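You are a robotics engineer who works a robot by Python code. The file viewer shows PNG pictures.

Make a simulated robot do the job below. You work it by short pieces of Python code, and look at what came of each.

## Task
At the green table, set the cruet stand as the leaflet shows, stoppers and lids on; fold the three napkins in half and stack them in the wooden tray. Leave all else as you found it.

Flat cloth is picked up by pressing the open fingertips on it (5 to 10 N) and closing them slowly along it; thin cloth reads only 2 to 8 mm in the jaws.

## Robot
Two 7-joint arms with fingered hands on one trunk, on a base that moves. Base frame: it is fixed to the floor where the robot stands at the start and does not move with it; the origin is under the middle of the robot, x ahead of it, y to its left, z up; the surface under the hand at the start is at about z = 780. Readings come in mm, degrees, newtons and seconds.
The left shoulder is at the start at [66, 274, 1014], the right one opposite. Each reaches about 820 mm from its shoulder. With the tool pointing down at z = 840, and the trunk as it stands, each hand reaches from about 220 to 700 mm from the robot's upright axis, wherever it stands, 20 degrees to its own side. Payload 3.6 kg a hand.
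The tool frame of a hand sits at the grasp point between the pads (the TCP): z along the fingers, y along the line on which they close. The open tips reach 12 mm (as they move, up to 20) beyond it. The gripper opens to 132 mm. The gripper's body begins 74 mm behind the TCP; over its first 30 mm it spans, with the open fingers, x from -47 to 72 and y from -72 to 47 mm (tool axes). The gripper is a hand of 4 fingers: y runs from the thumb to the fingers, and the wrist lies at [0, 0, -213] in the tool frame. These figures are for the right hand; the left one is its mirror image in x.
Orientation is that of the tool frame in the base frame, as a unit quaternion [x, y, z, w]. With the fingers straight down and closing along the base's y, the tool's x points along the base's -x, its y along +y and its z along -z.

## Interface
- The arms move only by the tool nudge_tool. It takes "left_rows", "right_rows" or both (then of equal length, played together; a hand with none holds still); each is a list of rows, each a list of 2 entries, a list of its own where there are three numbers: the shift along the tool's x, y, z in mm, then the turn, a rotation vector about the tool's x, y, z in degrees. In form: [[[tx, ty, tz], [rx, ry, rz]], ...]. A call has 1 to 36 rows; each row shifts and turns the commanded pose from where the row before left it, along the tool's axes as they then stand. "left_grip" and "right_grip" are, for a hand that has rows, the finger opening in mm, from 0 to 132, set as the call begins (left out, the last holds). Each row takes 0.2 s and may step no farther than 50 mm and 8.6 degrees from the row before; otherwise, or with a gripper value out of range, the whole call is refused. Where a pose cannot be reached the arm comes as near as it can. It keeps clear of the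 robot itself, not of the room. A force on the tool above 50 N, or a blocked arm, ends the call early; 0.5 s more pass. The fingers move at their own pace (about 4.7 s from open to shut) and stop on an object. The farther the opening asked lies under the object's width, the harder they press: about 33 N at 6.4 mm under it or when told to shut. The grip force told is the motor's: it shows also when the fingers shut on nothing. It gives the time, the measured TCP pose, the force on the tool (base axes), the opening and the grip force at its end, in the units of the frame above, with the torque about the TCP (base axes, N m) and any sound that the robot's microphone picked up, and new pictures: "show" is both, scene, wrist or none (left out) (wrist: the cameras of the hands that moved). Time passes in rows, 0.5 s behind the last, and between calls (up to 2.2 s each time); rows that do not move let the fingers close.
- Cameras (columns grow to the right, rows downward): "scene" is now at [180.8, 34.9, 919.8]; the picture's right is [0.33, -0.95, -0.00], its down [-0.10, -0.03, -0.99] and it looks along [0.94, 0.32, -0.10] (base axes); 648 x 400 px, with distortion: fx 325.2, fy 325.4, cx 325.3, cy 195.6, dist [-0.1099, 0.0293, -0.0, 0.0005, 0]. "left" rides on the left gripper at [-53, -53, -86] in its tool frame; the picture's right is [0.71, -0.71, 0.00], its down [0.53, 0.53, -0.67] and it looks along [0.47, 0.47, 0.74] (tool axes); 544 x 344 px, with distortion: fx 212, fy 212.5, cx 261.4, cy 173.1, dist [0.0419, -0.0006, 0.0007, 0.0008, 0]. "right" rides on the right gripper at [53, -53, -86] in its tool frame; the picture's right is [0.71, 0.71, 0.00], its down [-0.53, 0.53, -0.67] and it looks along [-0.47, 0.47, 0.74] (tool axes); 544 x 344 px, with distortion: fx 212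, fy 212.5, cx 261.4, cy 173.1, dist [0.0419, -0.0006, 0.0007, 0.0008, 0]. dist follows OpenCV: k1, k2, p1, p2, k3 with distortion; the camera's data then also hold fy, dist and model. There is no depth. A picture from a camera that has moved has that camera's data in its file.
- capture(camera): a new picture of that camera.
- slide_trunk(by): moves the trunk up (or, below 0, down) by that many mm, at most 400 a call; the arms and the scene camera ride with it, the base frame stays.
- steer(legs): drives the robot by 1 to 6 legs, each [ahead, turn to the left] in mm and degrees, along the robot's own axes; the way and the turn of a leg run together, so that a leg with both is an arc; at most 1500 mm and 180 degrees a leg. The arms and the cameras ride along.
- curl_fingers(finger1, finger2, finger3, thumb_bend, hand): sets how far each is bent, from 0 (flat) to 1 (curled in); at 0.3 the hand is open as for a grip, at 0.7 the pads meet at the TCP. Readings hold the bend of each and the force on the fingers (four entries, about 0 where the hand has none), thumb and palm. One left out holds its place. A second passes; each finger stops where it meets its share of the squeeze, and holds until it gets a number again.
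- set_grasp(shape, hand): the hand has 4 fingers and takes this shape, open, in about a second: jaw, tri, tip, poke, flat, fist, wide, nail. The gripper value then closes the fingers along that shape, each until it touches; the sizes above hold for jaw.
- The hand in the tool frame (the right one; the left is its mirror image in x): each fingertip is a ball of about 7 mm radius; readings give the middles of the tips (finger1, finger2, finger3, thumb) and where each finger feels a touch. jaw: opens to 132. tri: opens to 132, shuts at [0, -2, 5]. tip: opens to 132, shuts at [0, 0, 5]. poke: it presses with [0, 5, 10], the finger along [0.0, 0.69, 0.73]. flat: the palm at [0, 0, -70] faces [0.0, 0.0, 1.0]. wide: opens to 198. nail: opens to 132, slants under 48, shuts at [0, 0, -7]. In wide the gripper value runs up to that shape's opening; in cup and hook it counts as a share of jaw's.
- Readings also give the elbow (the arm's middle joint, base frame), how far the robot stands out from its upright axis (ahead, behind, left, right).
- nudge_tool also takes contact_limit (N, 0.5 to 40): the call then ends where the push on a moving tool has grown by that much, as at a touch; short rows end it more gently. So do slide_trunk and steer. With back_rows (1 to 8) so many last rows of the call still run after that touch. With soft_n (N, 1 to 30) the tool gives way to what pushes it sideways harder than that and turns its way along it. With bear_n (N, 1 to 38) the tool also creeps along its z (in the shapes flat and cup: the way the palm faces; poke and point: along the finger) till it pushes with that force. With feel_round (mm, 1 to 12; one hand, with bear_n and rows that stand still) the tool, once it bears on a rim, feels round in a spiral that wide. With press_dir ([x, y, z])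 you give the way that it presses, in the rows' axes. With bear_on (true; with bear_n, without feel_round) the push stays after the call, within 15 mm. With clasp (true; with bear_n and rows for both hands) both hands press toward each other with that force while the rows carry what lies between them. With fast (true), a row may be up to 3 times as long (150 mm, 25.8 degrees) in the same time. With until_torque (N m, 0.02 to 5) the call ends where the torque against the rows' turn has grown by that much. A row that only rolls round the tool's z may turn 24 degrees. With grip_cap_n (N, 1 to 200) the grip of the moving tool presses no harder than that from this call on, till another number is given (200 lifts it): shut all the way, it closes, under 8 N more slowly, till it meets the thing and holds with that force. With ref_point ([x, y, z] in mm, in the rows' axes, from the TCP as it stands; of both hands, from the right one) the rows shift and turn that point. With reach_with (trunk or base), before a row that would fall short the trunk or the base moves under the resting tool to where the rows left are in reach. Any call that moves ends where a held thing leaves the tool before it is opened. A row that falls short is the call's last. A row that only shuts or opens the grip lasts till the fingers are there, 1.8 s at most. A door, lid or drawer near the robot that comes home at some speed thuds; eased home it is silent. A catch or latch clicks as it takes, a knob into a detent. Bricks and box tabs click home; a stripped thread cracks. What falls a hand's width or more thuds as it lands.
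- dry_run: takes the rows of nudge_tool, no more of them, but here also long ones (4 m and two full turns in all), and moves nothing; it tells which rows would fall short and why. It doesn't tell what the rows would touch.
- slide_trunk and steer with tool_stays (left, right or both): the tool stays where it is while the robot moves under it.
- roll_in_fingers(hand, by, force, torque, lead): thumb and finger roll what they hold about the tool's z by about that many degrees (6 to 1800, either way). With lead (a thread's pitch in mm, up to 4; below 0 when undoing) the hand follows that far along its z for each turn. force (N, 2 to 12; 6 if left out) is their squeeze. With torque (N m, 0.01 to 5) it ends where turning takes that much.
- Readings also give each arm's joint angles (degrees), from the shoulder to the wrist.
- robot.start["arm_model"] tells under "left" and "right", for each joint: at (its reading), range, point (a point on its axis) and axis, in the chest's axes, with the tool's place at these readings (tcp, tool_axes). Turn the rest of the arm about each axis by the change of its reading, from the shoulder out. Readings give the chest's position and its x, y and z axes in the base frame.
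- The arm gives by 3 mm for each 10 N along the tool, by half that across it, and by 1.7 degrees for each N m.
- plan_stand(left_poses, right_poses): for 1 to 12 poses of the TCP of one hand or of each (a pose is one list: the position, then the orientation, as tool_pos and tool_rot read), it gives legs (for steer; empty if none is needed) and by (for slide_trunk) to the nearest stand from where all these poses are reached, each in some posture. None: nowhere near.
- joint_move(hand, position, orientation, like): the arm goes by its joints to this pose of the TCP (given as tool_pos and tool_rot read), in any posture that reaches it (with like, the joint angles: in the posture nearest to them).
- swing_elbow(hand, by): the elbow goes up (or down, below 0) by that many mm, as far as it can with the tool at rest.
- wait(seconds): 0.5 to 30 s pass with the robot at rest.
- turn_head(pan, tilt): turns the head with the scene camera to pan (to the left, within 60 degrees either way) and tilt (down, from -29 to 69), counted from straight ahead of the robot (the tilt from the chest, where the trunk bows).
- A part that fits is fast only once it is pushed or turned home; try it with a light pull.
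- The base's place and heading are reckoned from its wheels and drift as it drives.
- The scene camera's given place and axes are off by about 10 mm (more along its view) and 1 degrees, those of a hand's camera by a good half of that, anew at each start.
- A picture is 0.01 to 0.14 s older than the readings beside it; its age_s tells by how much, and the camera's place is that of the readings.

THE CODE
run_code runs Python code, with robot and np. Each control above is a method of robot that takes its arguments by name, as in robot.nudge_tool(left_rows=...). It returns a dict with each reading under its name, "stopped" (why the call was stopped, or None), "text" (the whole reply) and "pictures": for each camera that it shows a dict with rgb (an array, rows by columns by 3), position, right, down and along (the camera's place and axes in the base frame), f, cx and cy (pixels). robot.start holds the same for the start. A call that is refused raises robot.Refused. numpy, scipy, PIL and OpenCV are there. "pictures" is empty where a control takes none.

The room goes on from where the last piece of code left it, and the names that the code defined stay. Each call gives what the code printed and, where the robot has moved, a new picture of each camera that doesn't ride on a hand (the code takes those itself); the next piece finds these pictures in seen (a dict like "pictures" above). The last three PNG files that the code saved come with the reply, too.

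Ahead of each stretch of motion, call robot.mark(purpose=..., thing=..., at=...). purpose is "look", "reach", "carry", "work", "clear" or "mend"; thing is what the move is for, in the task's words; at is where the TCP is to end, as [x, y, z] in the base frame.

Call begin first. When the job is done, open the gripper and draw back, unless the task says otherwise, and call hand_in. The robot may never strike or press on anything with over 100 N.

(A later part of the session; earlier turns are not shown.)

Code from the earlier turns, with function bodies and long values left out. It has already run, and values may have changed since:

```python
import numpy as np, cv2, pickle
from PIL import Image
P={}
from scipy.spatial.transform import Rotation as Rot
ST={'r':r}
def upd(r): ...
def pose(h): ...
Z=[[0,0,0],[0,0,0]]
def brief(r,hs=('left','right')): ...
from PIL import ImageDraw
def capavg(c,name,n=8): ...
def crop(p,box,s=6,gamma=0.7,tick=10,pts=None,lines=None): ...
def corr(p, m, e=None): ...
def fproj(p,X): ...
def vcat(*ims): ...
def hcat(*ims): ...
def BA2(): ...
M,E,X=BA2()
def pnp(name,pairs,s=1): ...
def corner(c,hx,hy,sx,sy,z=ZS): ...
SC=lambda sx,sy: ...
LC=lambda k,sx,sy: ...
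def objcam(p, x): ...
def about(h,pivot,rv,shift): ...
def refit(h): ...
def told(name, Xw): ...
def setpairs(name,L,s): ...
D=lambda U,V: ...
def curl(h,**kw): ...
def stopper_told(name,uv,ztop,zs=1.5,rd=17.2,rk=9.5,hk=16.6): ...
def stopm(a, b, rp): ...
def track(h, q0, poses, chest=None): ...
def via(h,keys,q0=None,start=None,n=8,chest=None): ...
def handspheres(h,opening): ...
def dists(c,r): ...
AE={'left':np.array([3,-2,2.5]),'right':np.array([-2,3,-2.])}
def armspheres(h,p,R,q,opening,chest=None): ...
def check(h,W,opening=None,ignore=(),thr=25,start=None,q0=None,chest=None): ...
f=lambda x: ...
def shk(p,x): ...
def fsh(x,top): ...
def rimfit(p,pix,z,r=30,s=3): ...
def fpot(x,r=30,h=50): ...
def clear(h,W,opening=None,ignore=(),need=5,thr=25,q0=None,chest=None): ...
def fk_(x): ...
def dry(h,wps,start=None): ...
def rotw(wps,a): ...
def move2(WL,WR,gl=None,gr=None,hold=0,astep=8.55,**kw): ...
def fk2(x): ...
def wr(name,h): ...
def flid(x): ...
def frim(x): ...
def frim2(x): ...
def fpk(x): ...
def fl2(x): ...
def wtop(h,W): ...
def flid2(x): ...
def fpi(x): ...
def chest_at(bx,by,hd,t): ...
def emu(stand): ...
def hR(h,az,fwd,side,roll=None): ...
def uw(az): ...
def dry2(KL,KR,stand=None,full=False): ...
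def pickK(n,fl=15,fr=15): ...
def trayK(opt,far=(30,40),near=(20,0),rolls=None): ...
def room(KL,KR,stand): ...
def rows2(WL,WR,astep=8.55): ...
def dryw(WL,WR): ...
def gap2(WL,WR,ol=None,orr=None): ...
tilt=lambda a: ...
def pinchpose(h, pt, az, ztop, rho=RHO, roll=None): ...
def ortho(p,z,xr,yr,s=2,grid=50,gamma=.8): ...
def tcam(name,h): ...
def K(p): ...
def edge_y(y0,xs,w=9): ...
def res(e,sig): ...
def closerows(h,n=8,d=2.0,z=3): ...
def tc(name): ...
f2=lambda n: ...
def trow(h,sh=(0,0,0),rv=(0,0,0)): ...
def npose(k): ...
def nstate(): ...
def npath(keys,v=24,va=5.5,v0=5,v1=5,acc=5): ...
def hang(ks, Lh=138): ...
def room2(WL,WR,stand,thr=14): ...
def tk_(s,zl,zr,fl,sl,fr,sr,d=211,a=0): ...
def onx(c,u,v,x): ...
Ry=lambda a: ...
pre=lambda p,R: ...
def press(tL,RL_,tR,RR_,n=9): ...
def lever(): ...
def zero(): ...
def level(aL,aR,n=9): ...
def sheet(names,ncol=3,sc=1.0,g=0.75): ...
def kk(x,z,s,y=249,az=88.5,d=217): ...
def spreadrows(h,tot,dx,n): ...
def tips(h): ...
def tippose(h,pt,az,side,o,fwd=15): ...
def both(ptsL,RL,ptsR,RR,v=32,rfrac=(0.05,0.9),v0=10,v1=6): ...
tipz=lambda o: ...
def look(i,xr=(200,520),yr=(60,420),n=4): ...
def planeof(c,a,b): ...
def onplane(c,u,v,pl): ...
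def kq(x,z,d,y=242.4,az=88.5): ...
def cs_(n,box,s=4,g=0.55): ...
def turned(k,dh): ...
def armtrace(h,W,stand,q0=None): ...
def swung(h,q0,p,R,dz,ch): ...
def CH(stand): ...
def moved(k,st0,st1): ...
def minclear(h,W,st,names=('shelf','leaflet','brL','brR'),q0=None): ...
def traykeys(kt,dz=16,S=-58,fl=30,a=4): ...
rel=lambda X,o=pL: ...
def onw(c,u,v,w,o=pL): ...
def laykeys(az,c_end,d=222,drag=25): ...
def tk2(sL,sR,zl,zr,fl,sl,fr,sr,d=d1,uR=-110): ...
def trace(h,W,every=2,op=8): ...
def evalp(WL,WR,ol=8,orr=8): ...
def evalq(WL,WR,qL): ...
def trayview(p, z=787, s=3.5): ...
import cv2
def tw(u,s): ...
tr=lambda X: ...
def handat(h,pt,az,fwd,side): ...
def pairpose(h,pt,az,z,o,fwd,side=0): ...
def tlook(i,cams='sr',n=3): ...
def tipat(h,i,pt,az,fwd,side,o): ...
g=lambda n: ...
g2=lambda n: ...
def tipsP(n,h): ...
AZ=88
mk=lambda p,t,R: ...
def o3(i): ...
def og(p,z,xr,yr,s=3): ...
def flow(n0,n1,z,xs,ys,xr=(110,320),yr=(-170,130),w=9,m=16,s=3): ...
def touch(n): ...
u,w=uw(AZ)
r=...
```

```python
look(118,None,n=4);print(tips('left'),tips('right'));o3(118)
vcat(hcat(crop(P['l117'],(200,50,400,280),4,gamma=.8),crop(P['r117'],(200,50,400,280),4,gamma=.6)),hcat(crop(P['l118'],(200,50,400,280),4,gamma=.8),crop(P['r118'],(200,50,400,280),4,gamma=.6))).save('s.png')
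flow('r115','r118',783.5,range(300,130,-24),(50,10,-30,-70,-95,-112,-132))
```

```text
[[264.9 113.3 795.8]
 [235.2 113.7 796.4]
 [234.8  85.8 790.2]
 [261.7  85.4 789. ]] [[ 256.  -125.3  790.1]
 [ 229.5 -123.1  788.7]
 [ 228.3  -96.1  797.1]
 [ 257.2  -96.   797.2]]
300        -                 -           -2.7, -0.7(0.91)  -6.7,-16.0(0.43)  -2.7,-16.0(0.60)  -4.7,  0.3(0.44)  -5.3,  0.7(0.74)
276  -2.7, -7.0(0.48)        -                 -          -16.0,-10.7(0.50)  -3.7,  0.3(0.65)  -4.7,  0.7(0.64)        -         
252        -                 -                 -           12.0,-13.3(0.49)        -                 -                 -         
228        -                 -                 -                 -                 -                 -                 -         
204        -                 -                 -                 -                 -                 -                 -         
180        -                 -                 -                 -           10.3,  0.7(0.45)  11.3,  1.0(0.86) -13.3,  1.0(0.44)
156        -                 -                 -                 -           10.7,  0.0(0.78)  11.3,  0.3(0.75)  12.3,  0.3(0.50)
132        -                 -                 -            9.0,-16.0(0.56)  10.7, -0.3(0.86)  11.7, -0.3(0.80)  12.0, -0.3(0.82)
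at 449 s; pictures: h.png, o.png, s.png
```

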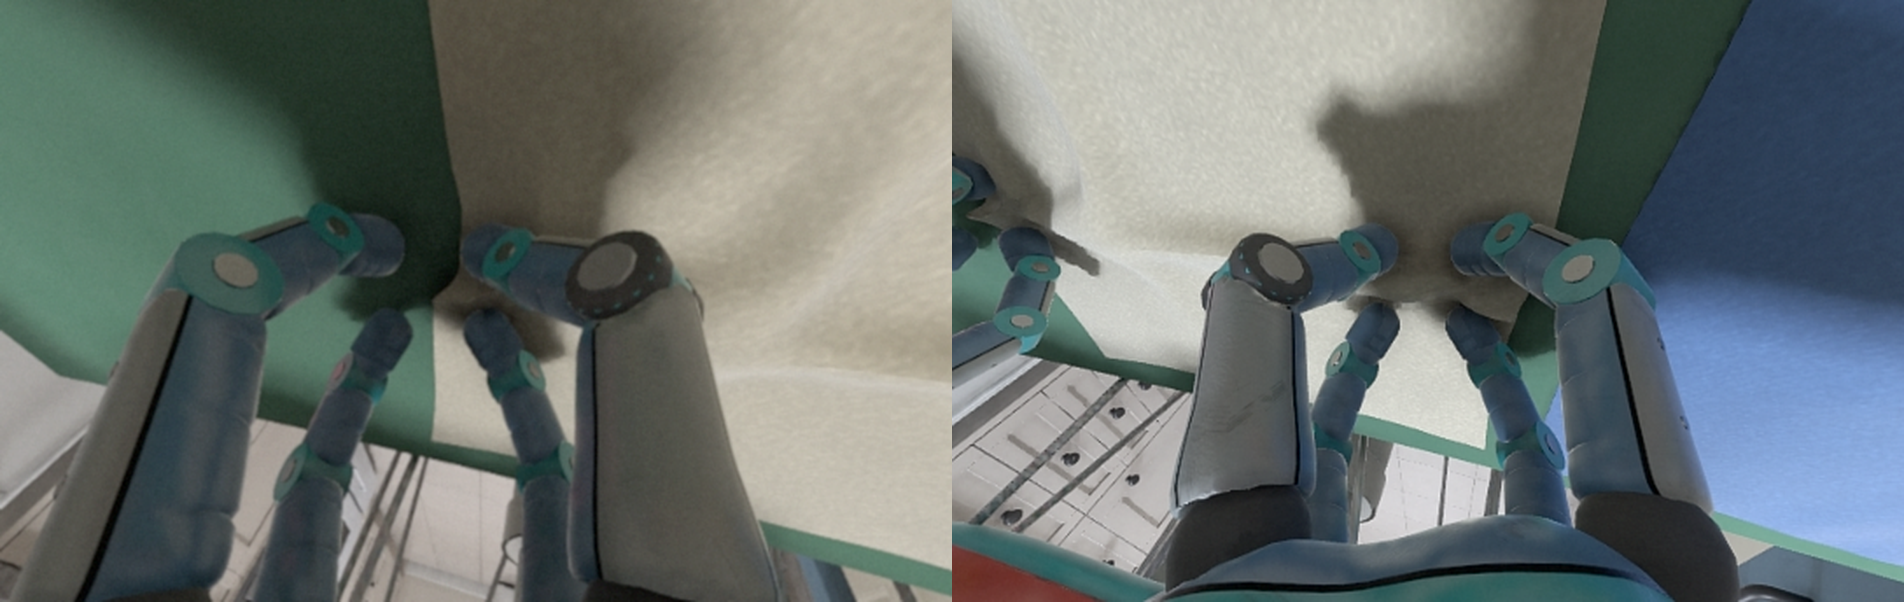

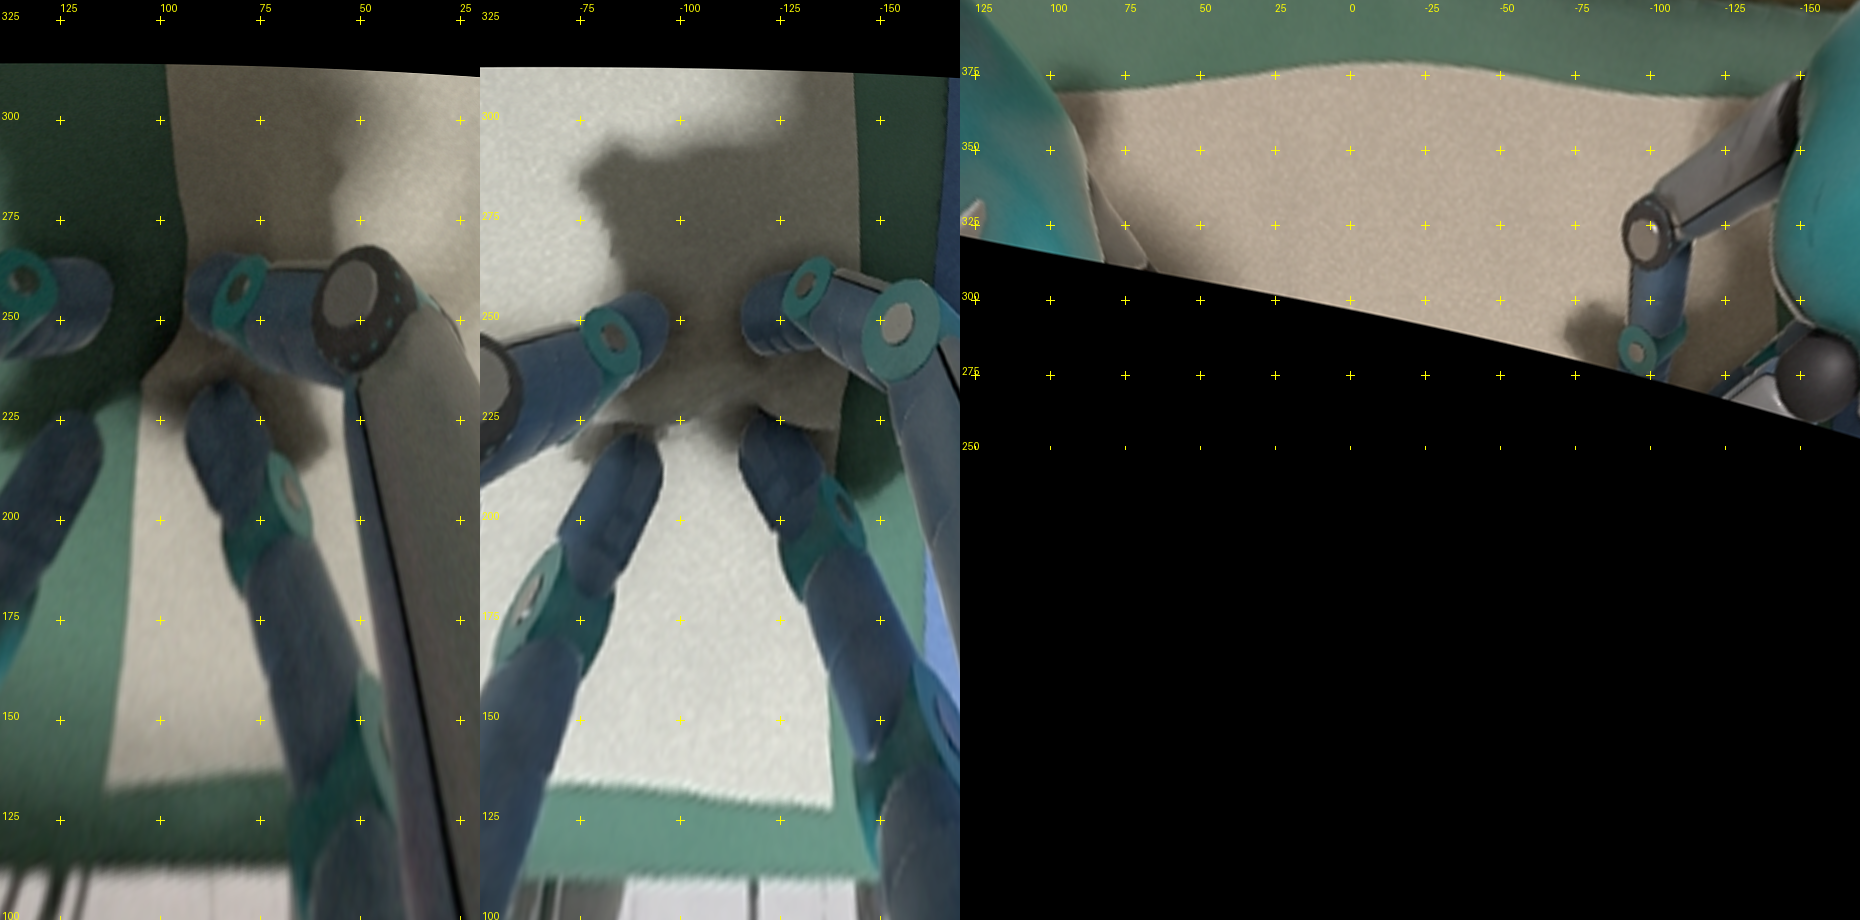

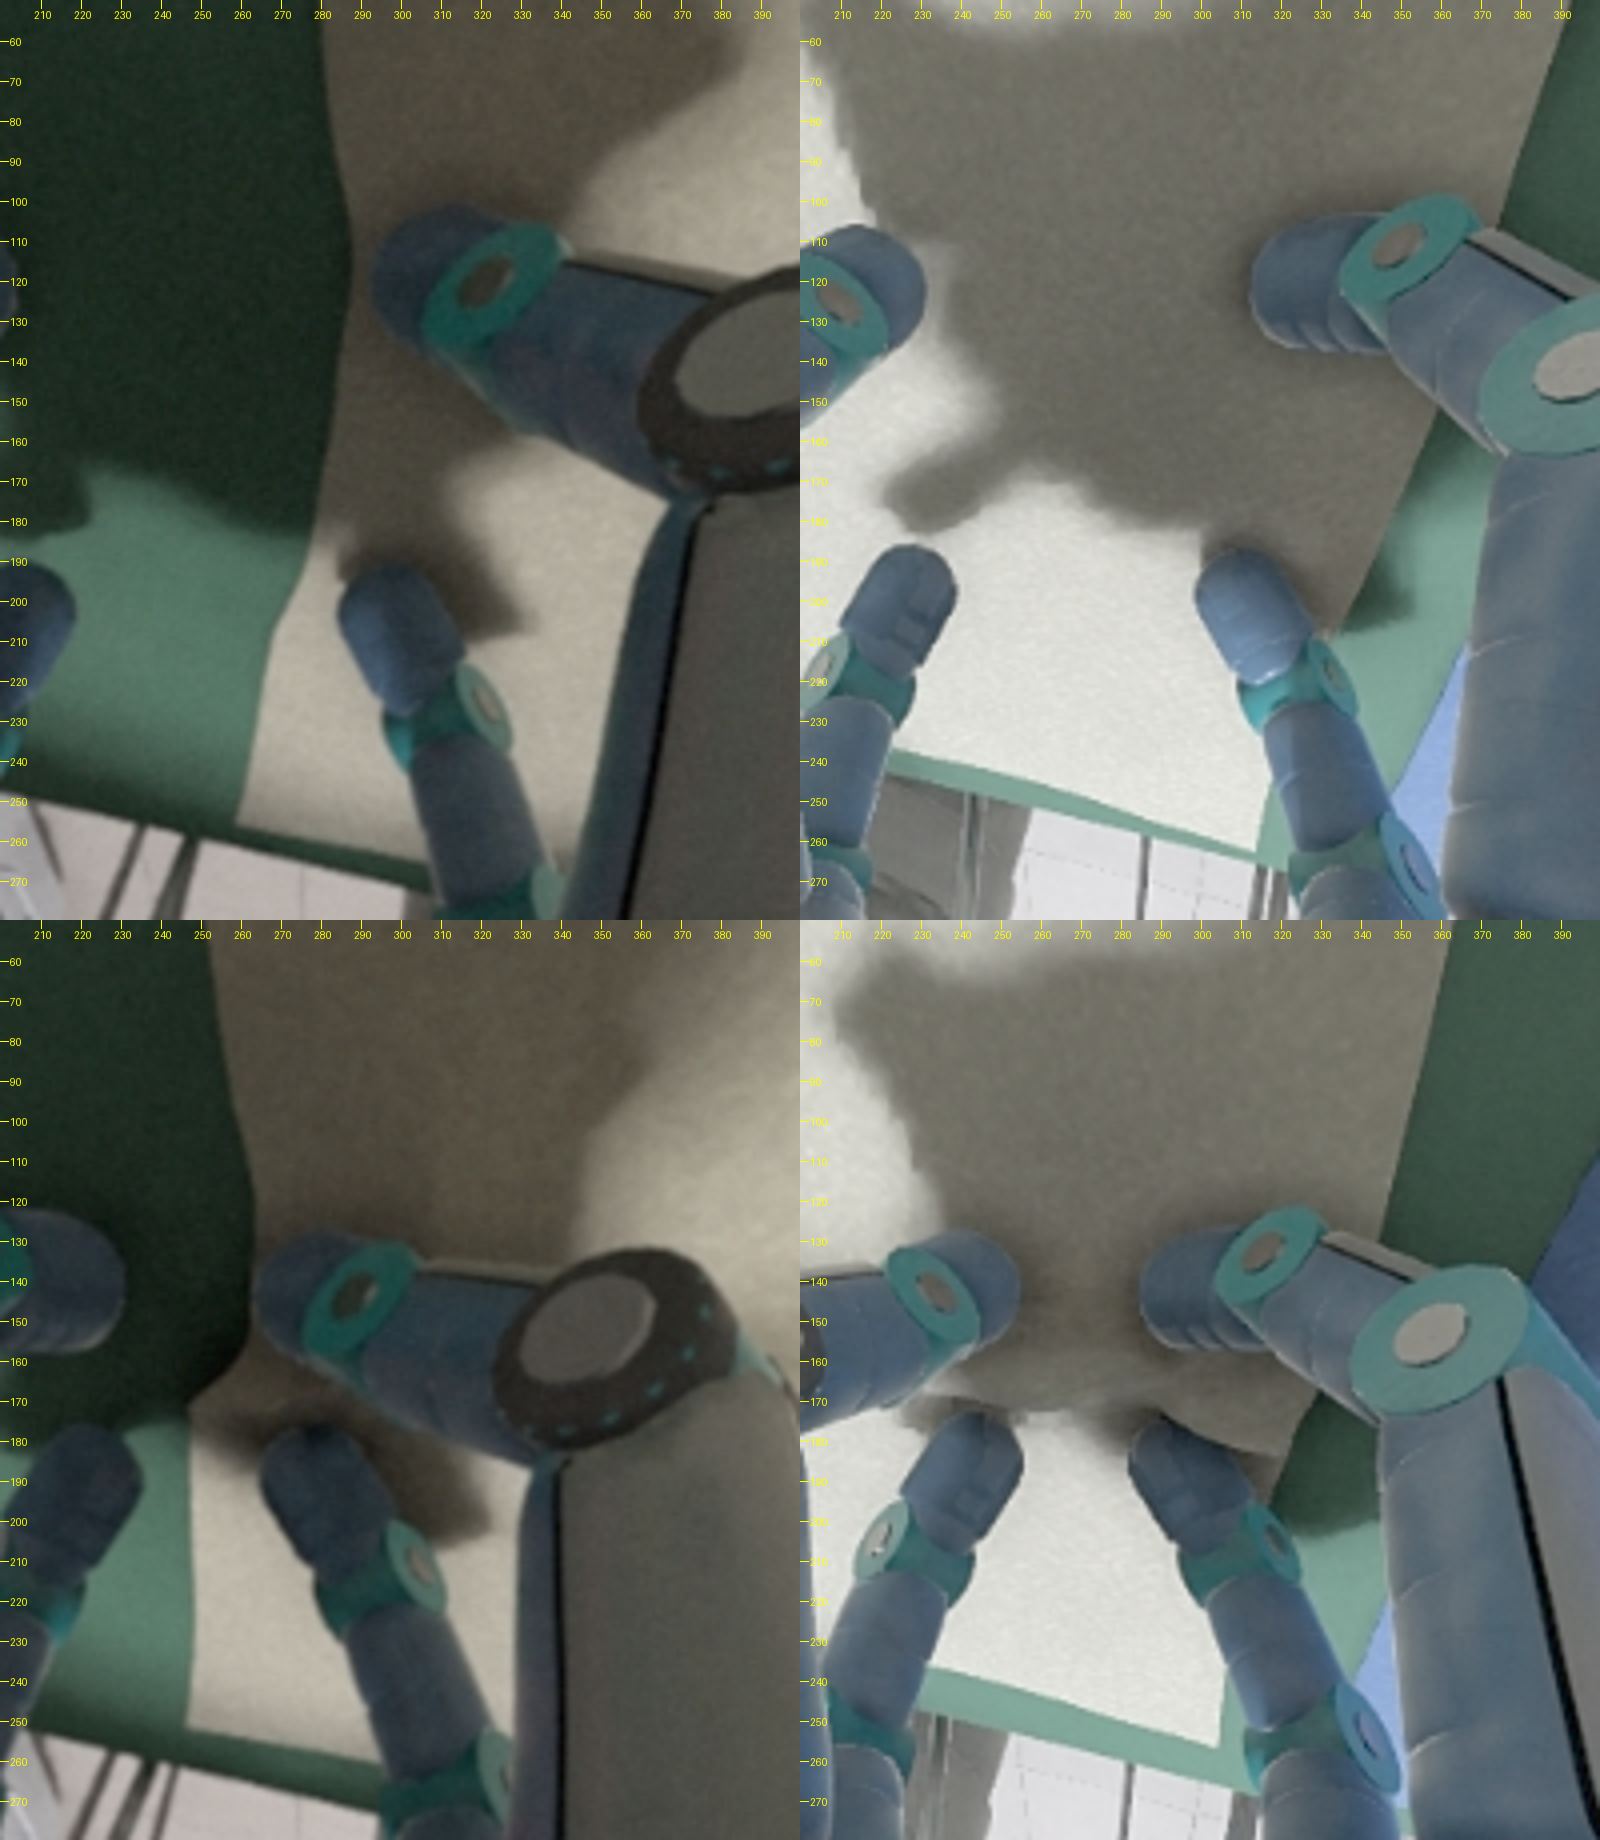

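```python
OP2=52
Rl,Rr=pose('left')[1],pose('right')[1]
def pairat(h,R,pt,z,o):
    rho=o/2+7;t=np.array([rho/2,-rho/2,5] if h=='left' else [rho/2,rho/2,5])
    if h=='left':t=np.array([rho/2,-rho/2,5])
    return np.array([pt[0],pt[1],z])-R.apply(t)-AE[h]
tL=pairat('left',Rl,(250,81),789.5,OP2);tR=pairat('right',Rr,(246.5,-122),789.7,OP2);pl,pr=pose('left')[0],pose('right')[0]
print(tL,pl,tR,pr)
mk=lambda p,t,R:[(p+(t-p)*[f,f,0]+[0,0,z],R) for f,z in((0,4),(.25,7),(.6,8.5),(1,9))]
robot.mark(purpose='mend',thing='white napkin',at=[round(float(v)) for v in tL])
r=move2(mk(pl,tL,Rl),mk(pr,tR,Rr),gl=OP2,gr=OP2)
look(119,None,n=4);print(tips('left'),tips('right'));o3(119)
hcat(crop(P['l119'],(200,50,400,280),4,gamma=.8),crop(P['r119'],(200,50,400,280),4,gamma=.6)).save('s.png')
```

```text
[247.56 103.26 796.81] [246.3  98.5 793.5] [ 251.68 -103.21  799.76] [ 247.2 -114.   797.1]
t 450.6 stopped None
left [248.0, 103.2, 801.3] [-0.364, 0.922, 0.122, 0.043] F [0.6, 0.4, 0.3] T [-0.08, 0.1, 0.03] open 46.2 g 0.0 ff [0.0, 0.0, 0.0, 0.1, 0.0, 0.0] q [75.2, 38.5, -84.5, 131.8, -100.4, 96.1, 75.2] elb [378.1, 305.1, 1048.9]
right [251.8, -103.1, 806.3] [0.91, -0.394, -0.047, -0.119] F [0.7, 0.4, -0.1] T [-0.08, 0.11, 0.05] open 52.0 g 0.1 ff [0.0, 0.0, 0.0, 0.1, 0.0, 0.0] q [71.0, 37.7, -76.4, 123.1, 73.4, -73.8, -137.6] elb [200.1, -442.0, 1029.9]
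["left joints allow a turn about the tool's z of: [250.0, -100.0]", "right joints allow a turn about the tool's z of: [330.0, -40.0]"]
[[268.7 118.8 805.3]
 [235.3 120.1 805.3]
 [232.4  87.  797.6]
 [269.4  83.2 794.7]] [[ 270.9 -122.9  794.4]
 [ 223.2 -120.4  795.5]
 [ 225.8  -76.8  808.4]
 [ 271.5  -77.3  808.2]]
at 451 s; pictures: scene, h.png, o.png, s.png
```

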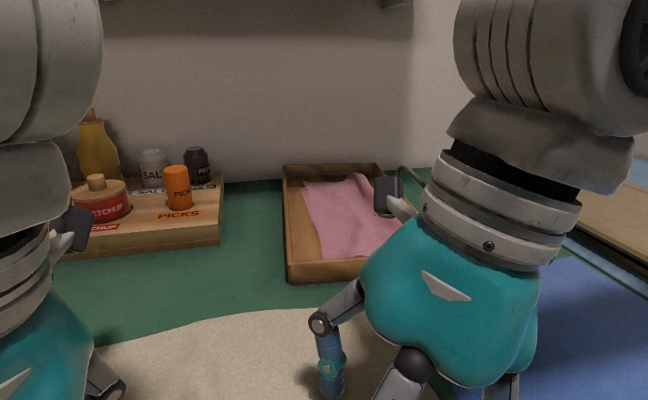

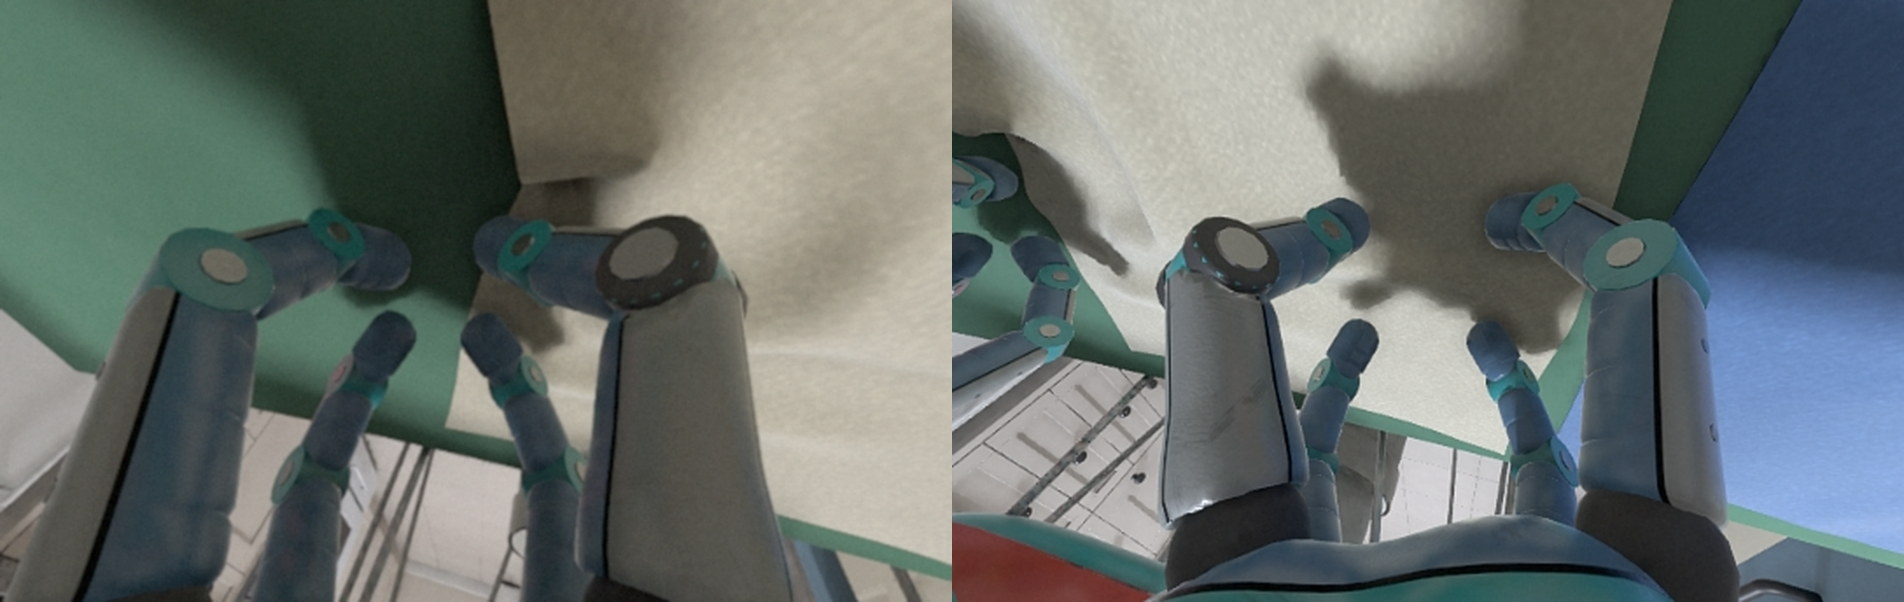

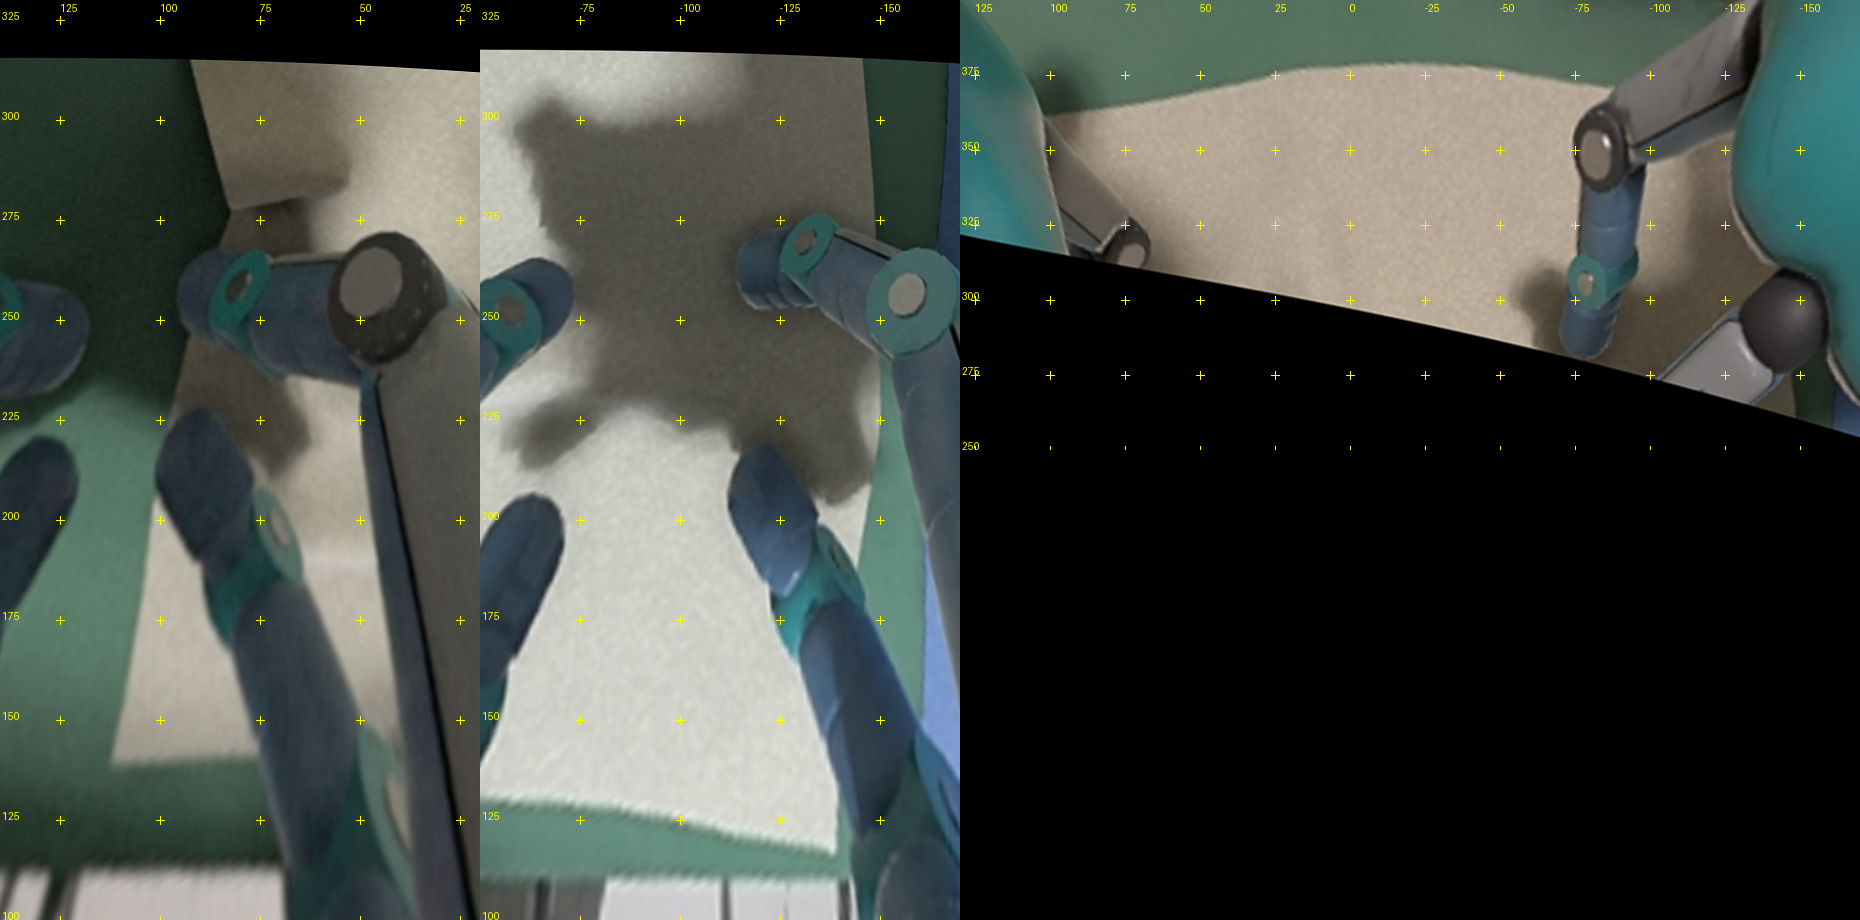

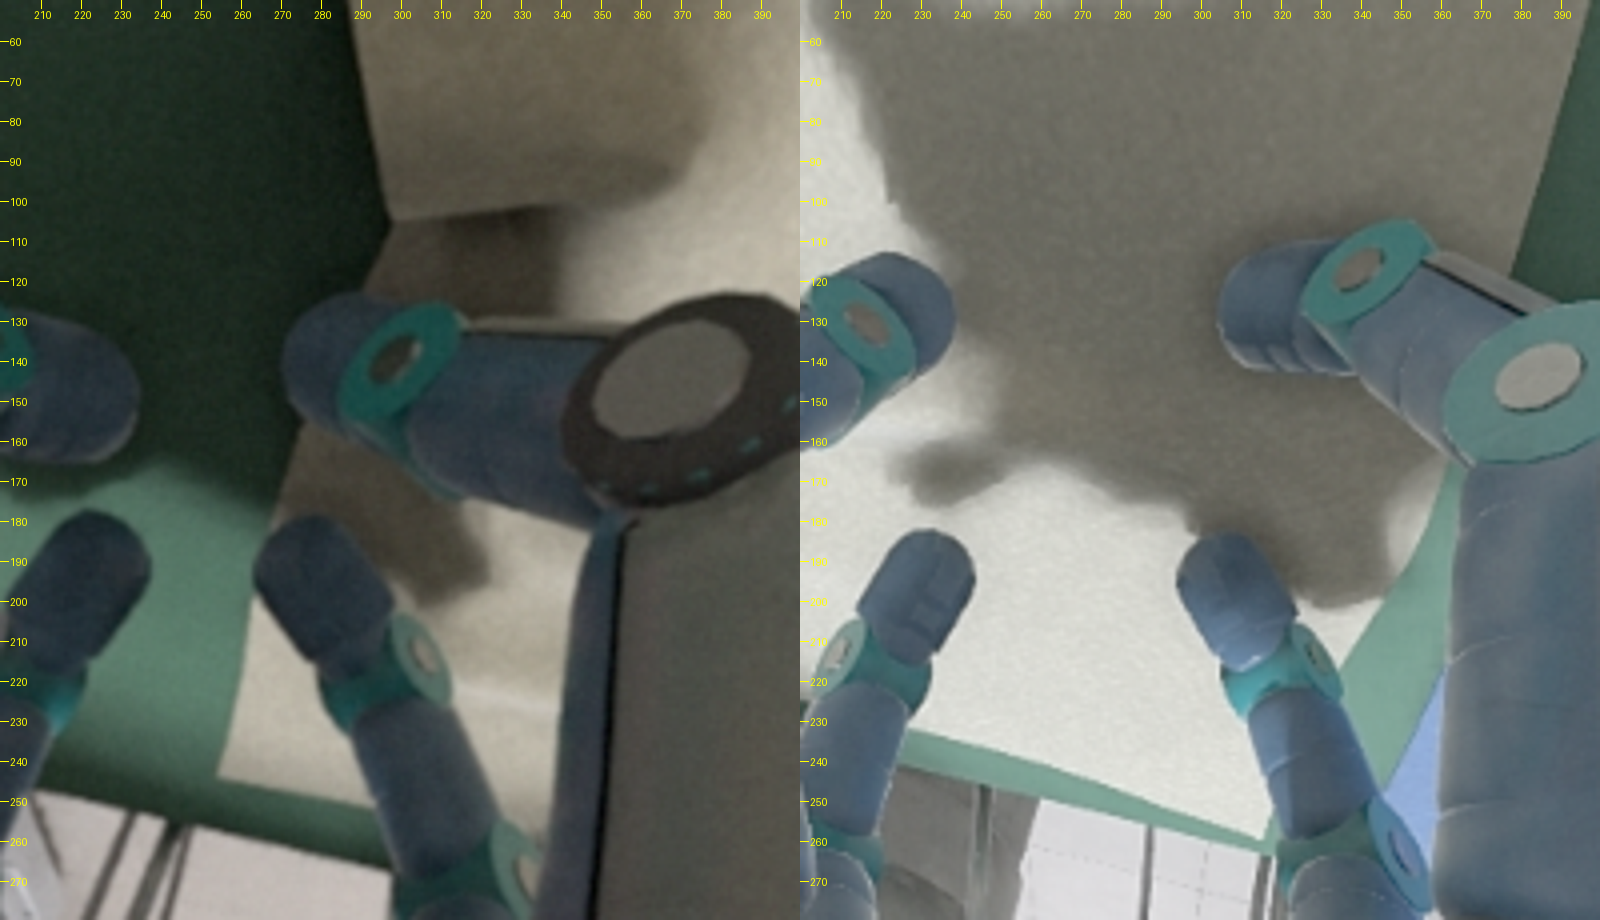

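```python
capavg('left','l119',12);capavg('right','r119',12);capavg('scene','s119',8)
hcat(crop(P['r119'],(0,0,150,230),5,gamma=1.1),crop(P['l119'],(230,0,460,260),4,gamma=.8)).save('a.png')
crop(P['s119'],(30,290,330,400),6,gamma=1.3).save('b.png')
hcat(ortho(tc('r119'),783.5,(100,330),(-170,130),3.2,grid=25,gamma=1.6),ortho(tc('l119'),781,(100,330),(-170,130),3.2,grid=25,gamma=1.2)).save('c.png')
```

```text
at 451 s; pictures: a.png, b.png, c.png
```

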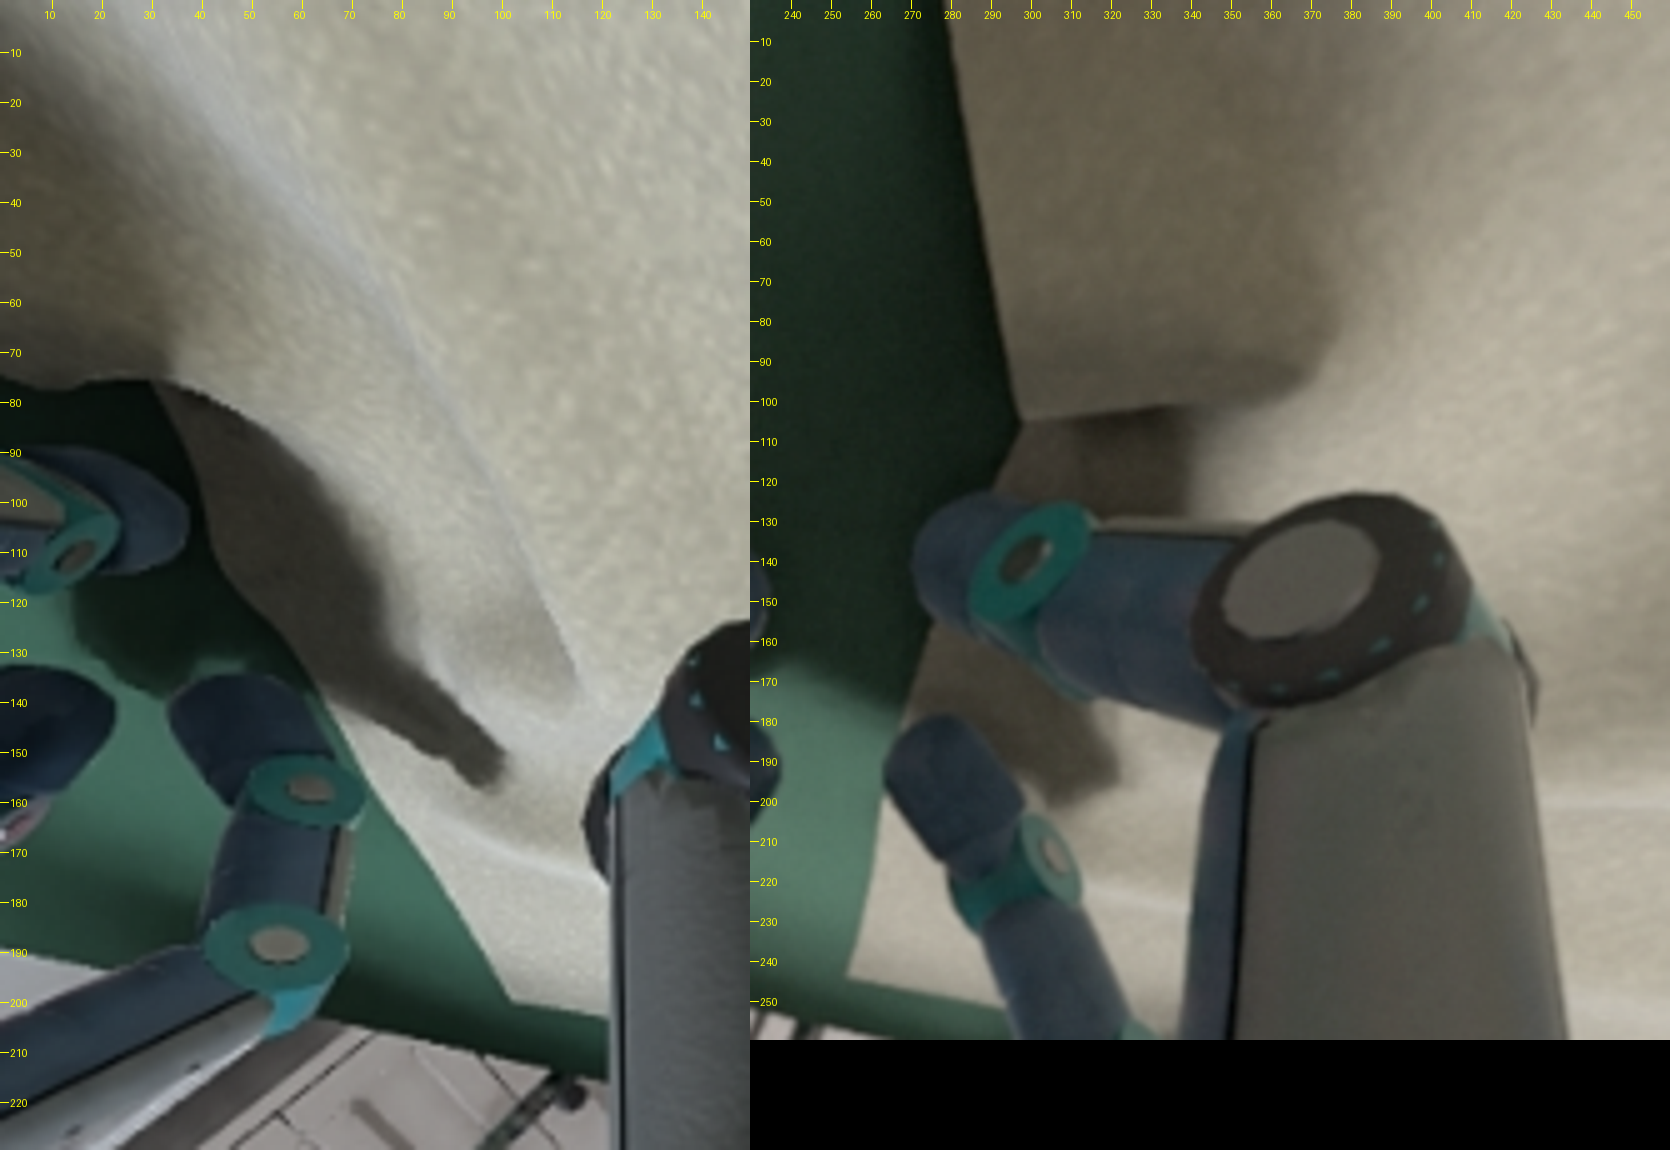

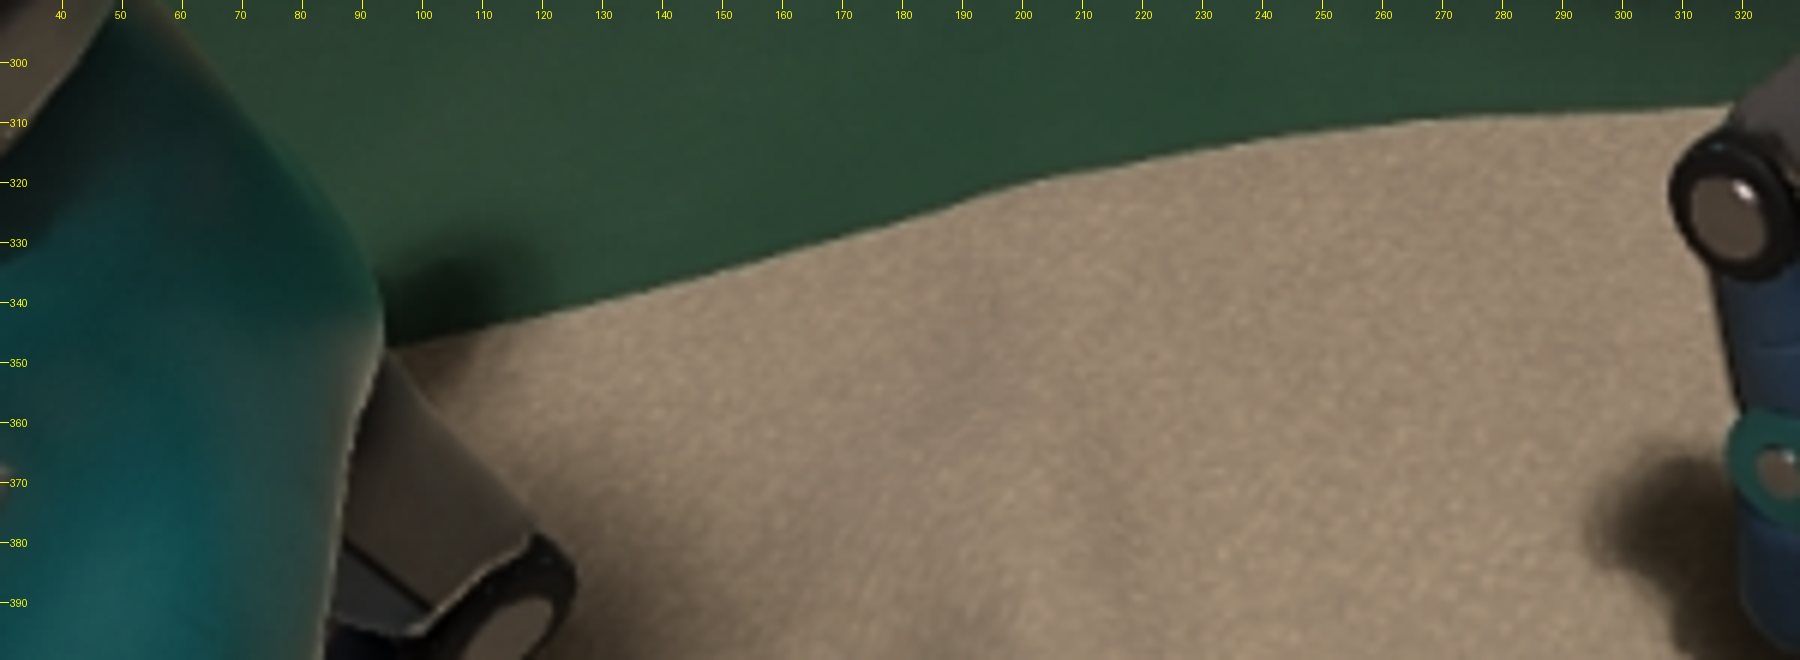

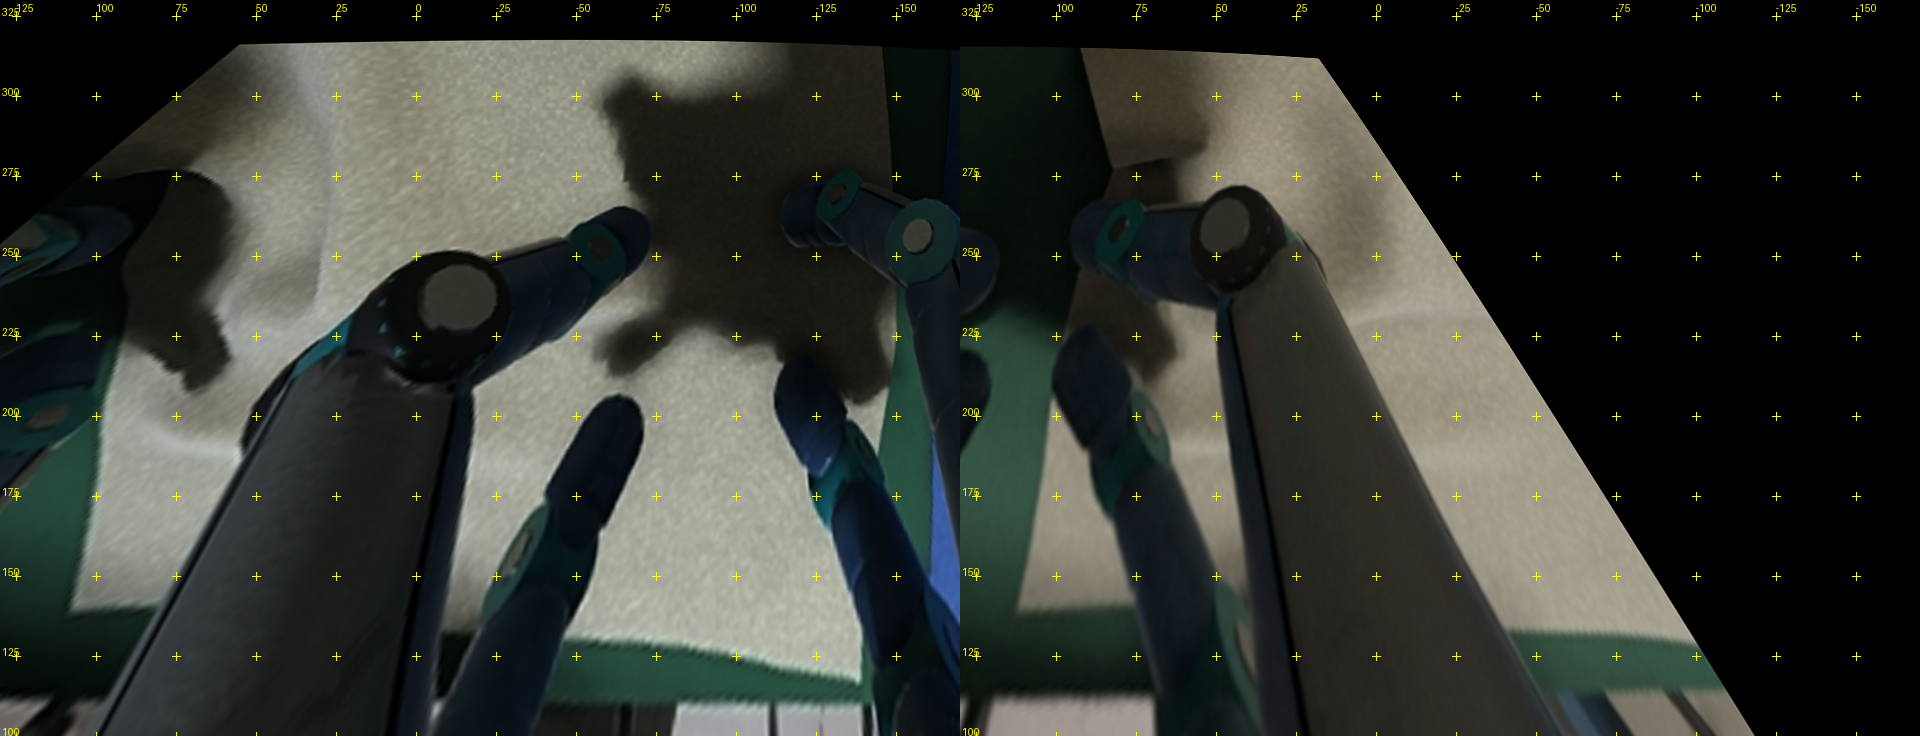

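```python
def edge_trace(p,z,xs,y0,w=10,ax=0):
    out=[];img=p['rgb'].astype(np.float32)[...,0]
    for x in xs:
        ys=np.arange(y0-w,y0+w,.2);Q=np.c_[np.full(len(ys),x),ys,np.full(len(ys),z)] if ax==0 else np.c_[ys,np.full(len(ys),x),np.full(len(ys),z)]
        uv=fproj(p,Q);col=cv2.remap(img,uv[:,0].astype(np.float32)[None],uv[:,1].astype(np.float32)[None],cv2.INTER_CUBIC)[0]
        g=np.abs(np.gradient(cv2.GaussianBlur(col[None],(0,0),2)[0]));g=np.clip(g-.5*g.max(),0,None);y0=(g*ys).sum()/g.sum();out.append(y0);w=3.5
    return np.array(out)
from scipy.signal import savgol_filter
def plot(curves,W=1700,Hh=170):
    im=Image.new('RGB',(W,Hh*len(curves)),'white');d=ImageDraw.Draw(im)
    for k,(nm,xs,v) in enumerate(curves):
        X=lambda x:(x-xs.min())*6+30;lo,hi=np.percentile(v,[1,99]);Y=lambda a:Hh*k+Hh-20-(a-lo)/(hi-lo)*(Hh-40)
        for x in range(int(np.ceil(xs.min()/10))*10,int(xs.max()),10):d.line([(X(x),Hh*k+10),(X(x),Hh*k+Hh-15)],fill=(220,220,220));d.text((X(x)-8,Hh*k+Hh-14),str(x),fill=0)
        d.line([(X(x),Y(a)) for x,a in zip(xs,v)],fill=(200,0,0));d.text((2,Hh*k+2),'%s %.2f..%.2f'%(nm,lo,hi),fill=0)
    return im
cs=[]
for n,z,xs,y0 in(('l113',781,np.arange(124,308,.5),113),('l115',781,np.arange(124,308,.5),113),('l117',781,np.arange(126,308,.5),113),('l118',781,np.arange(136,308,.5),113),('r119',783.5,np.arange(312,120,-.5),-146)):
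    y=edge_trace(tc(n),z,xs,y0);cs.append((n+' slope',xs,savgol_filter(y,13,1,deriv=1,delta=xs[1]-xs[0])))
sc=corr(P['s112'],M['scene'],E['s53'])
ys=np.arange(105,-138,-.5);x=edge_trace(sc,781,ys,376,ax=1);cs.append(('far edge slope',ys,savgol_filter(x,17,1,deriv=1,delta=-.5)))
sc=corr(P['s119'],M['scene'],E['s53'])
ys=np.arange(97,-84,-.5);x=edge_trace(sc,781,ys,362,ax=1);cs.append(('far edge now slope',ys,savgol_filter(x,17,1,deriv=1,delta=-.5)))
plot(cs).save('a.png')
```

```text
at 451 s; pictures: a.png
```

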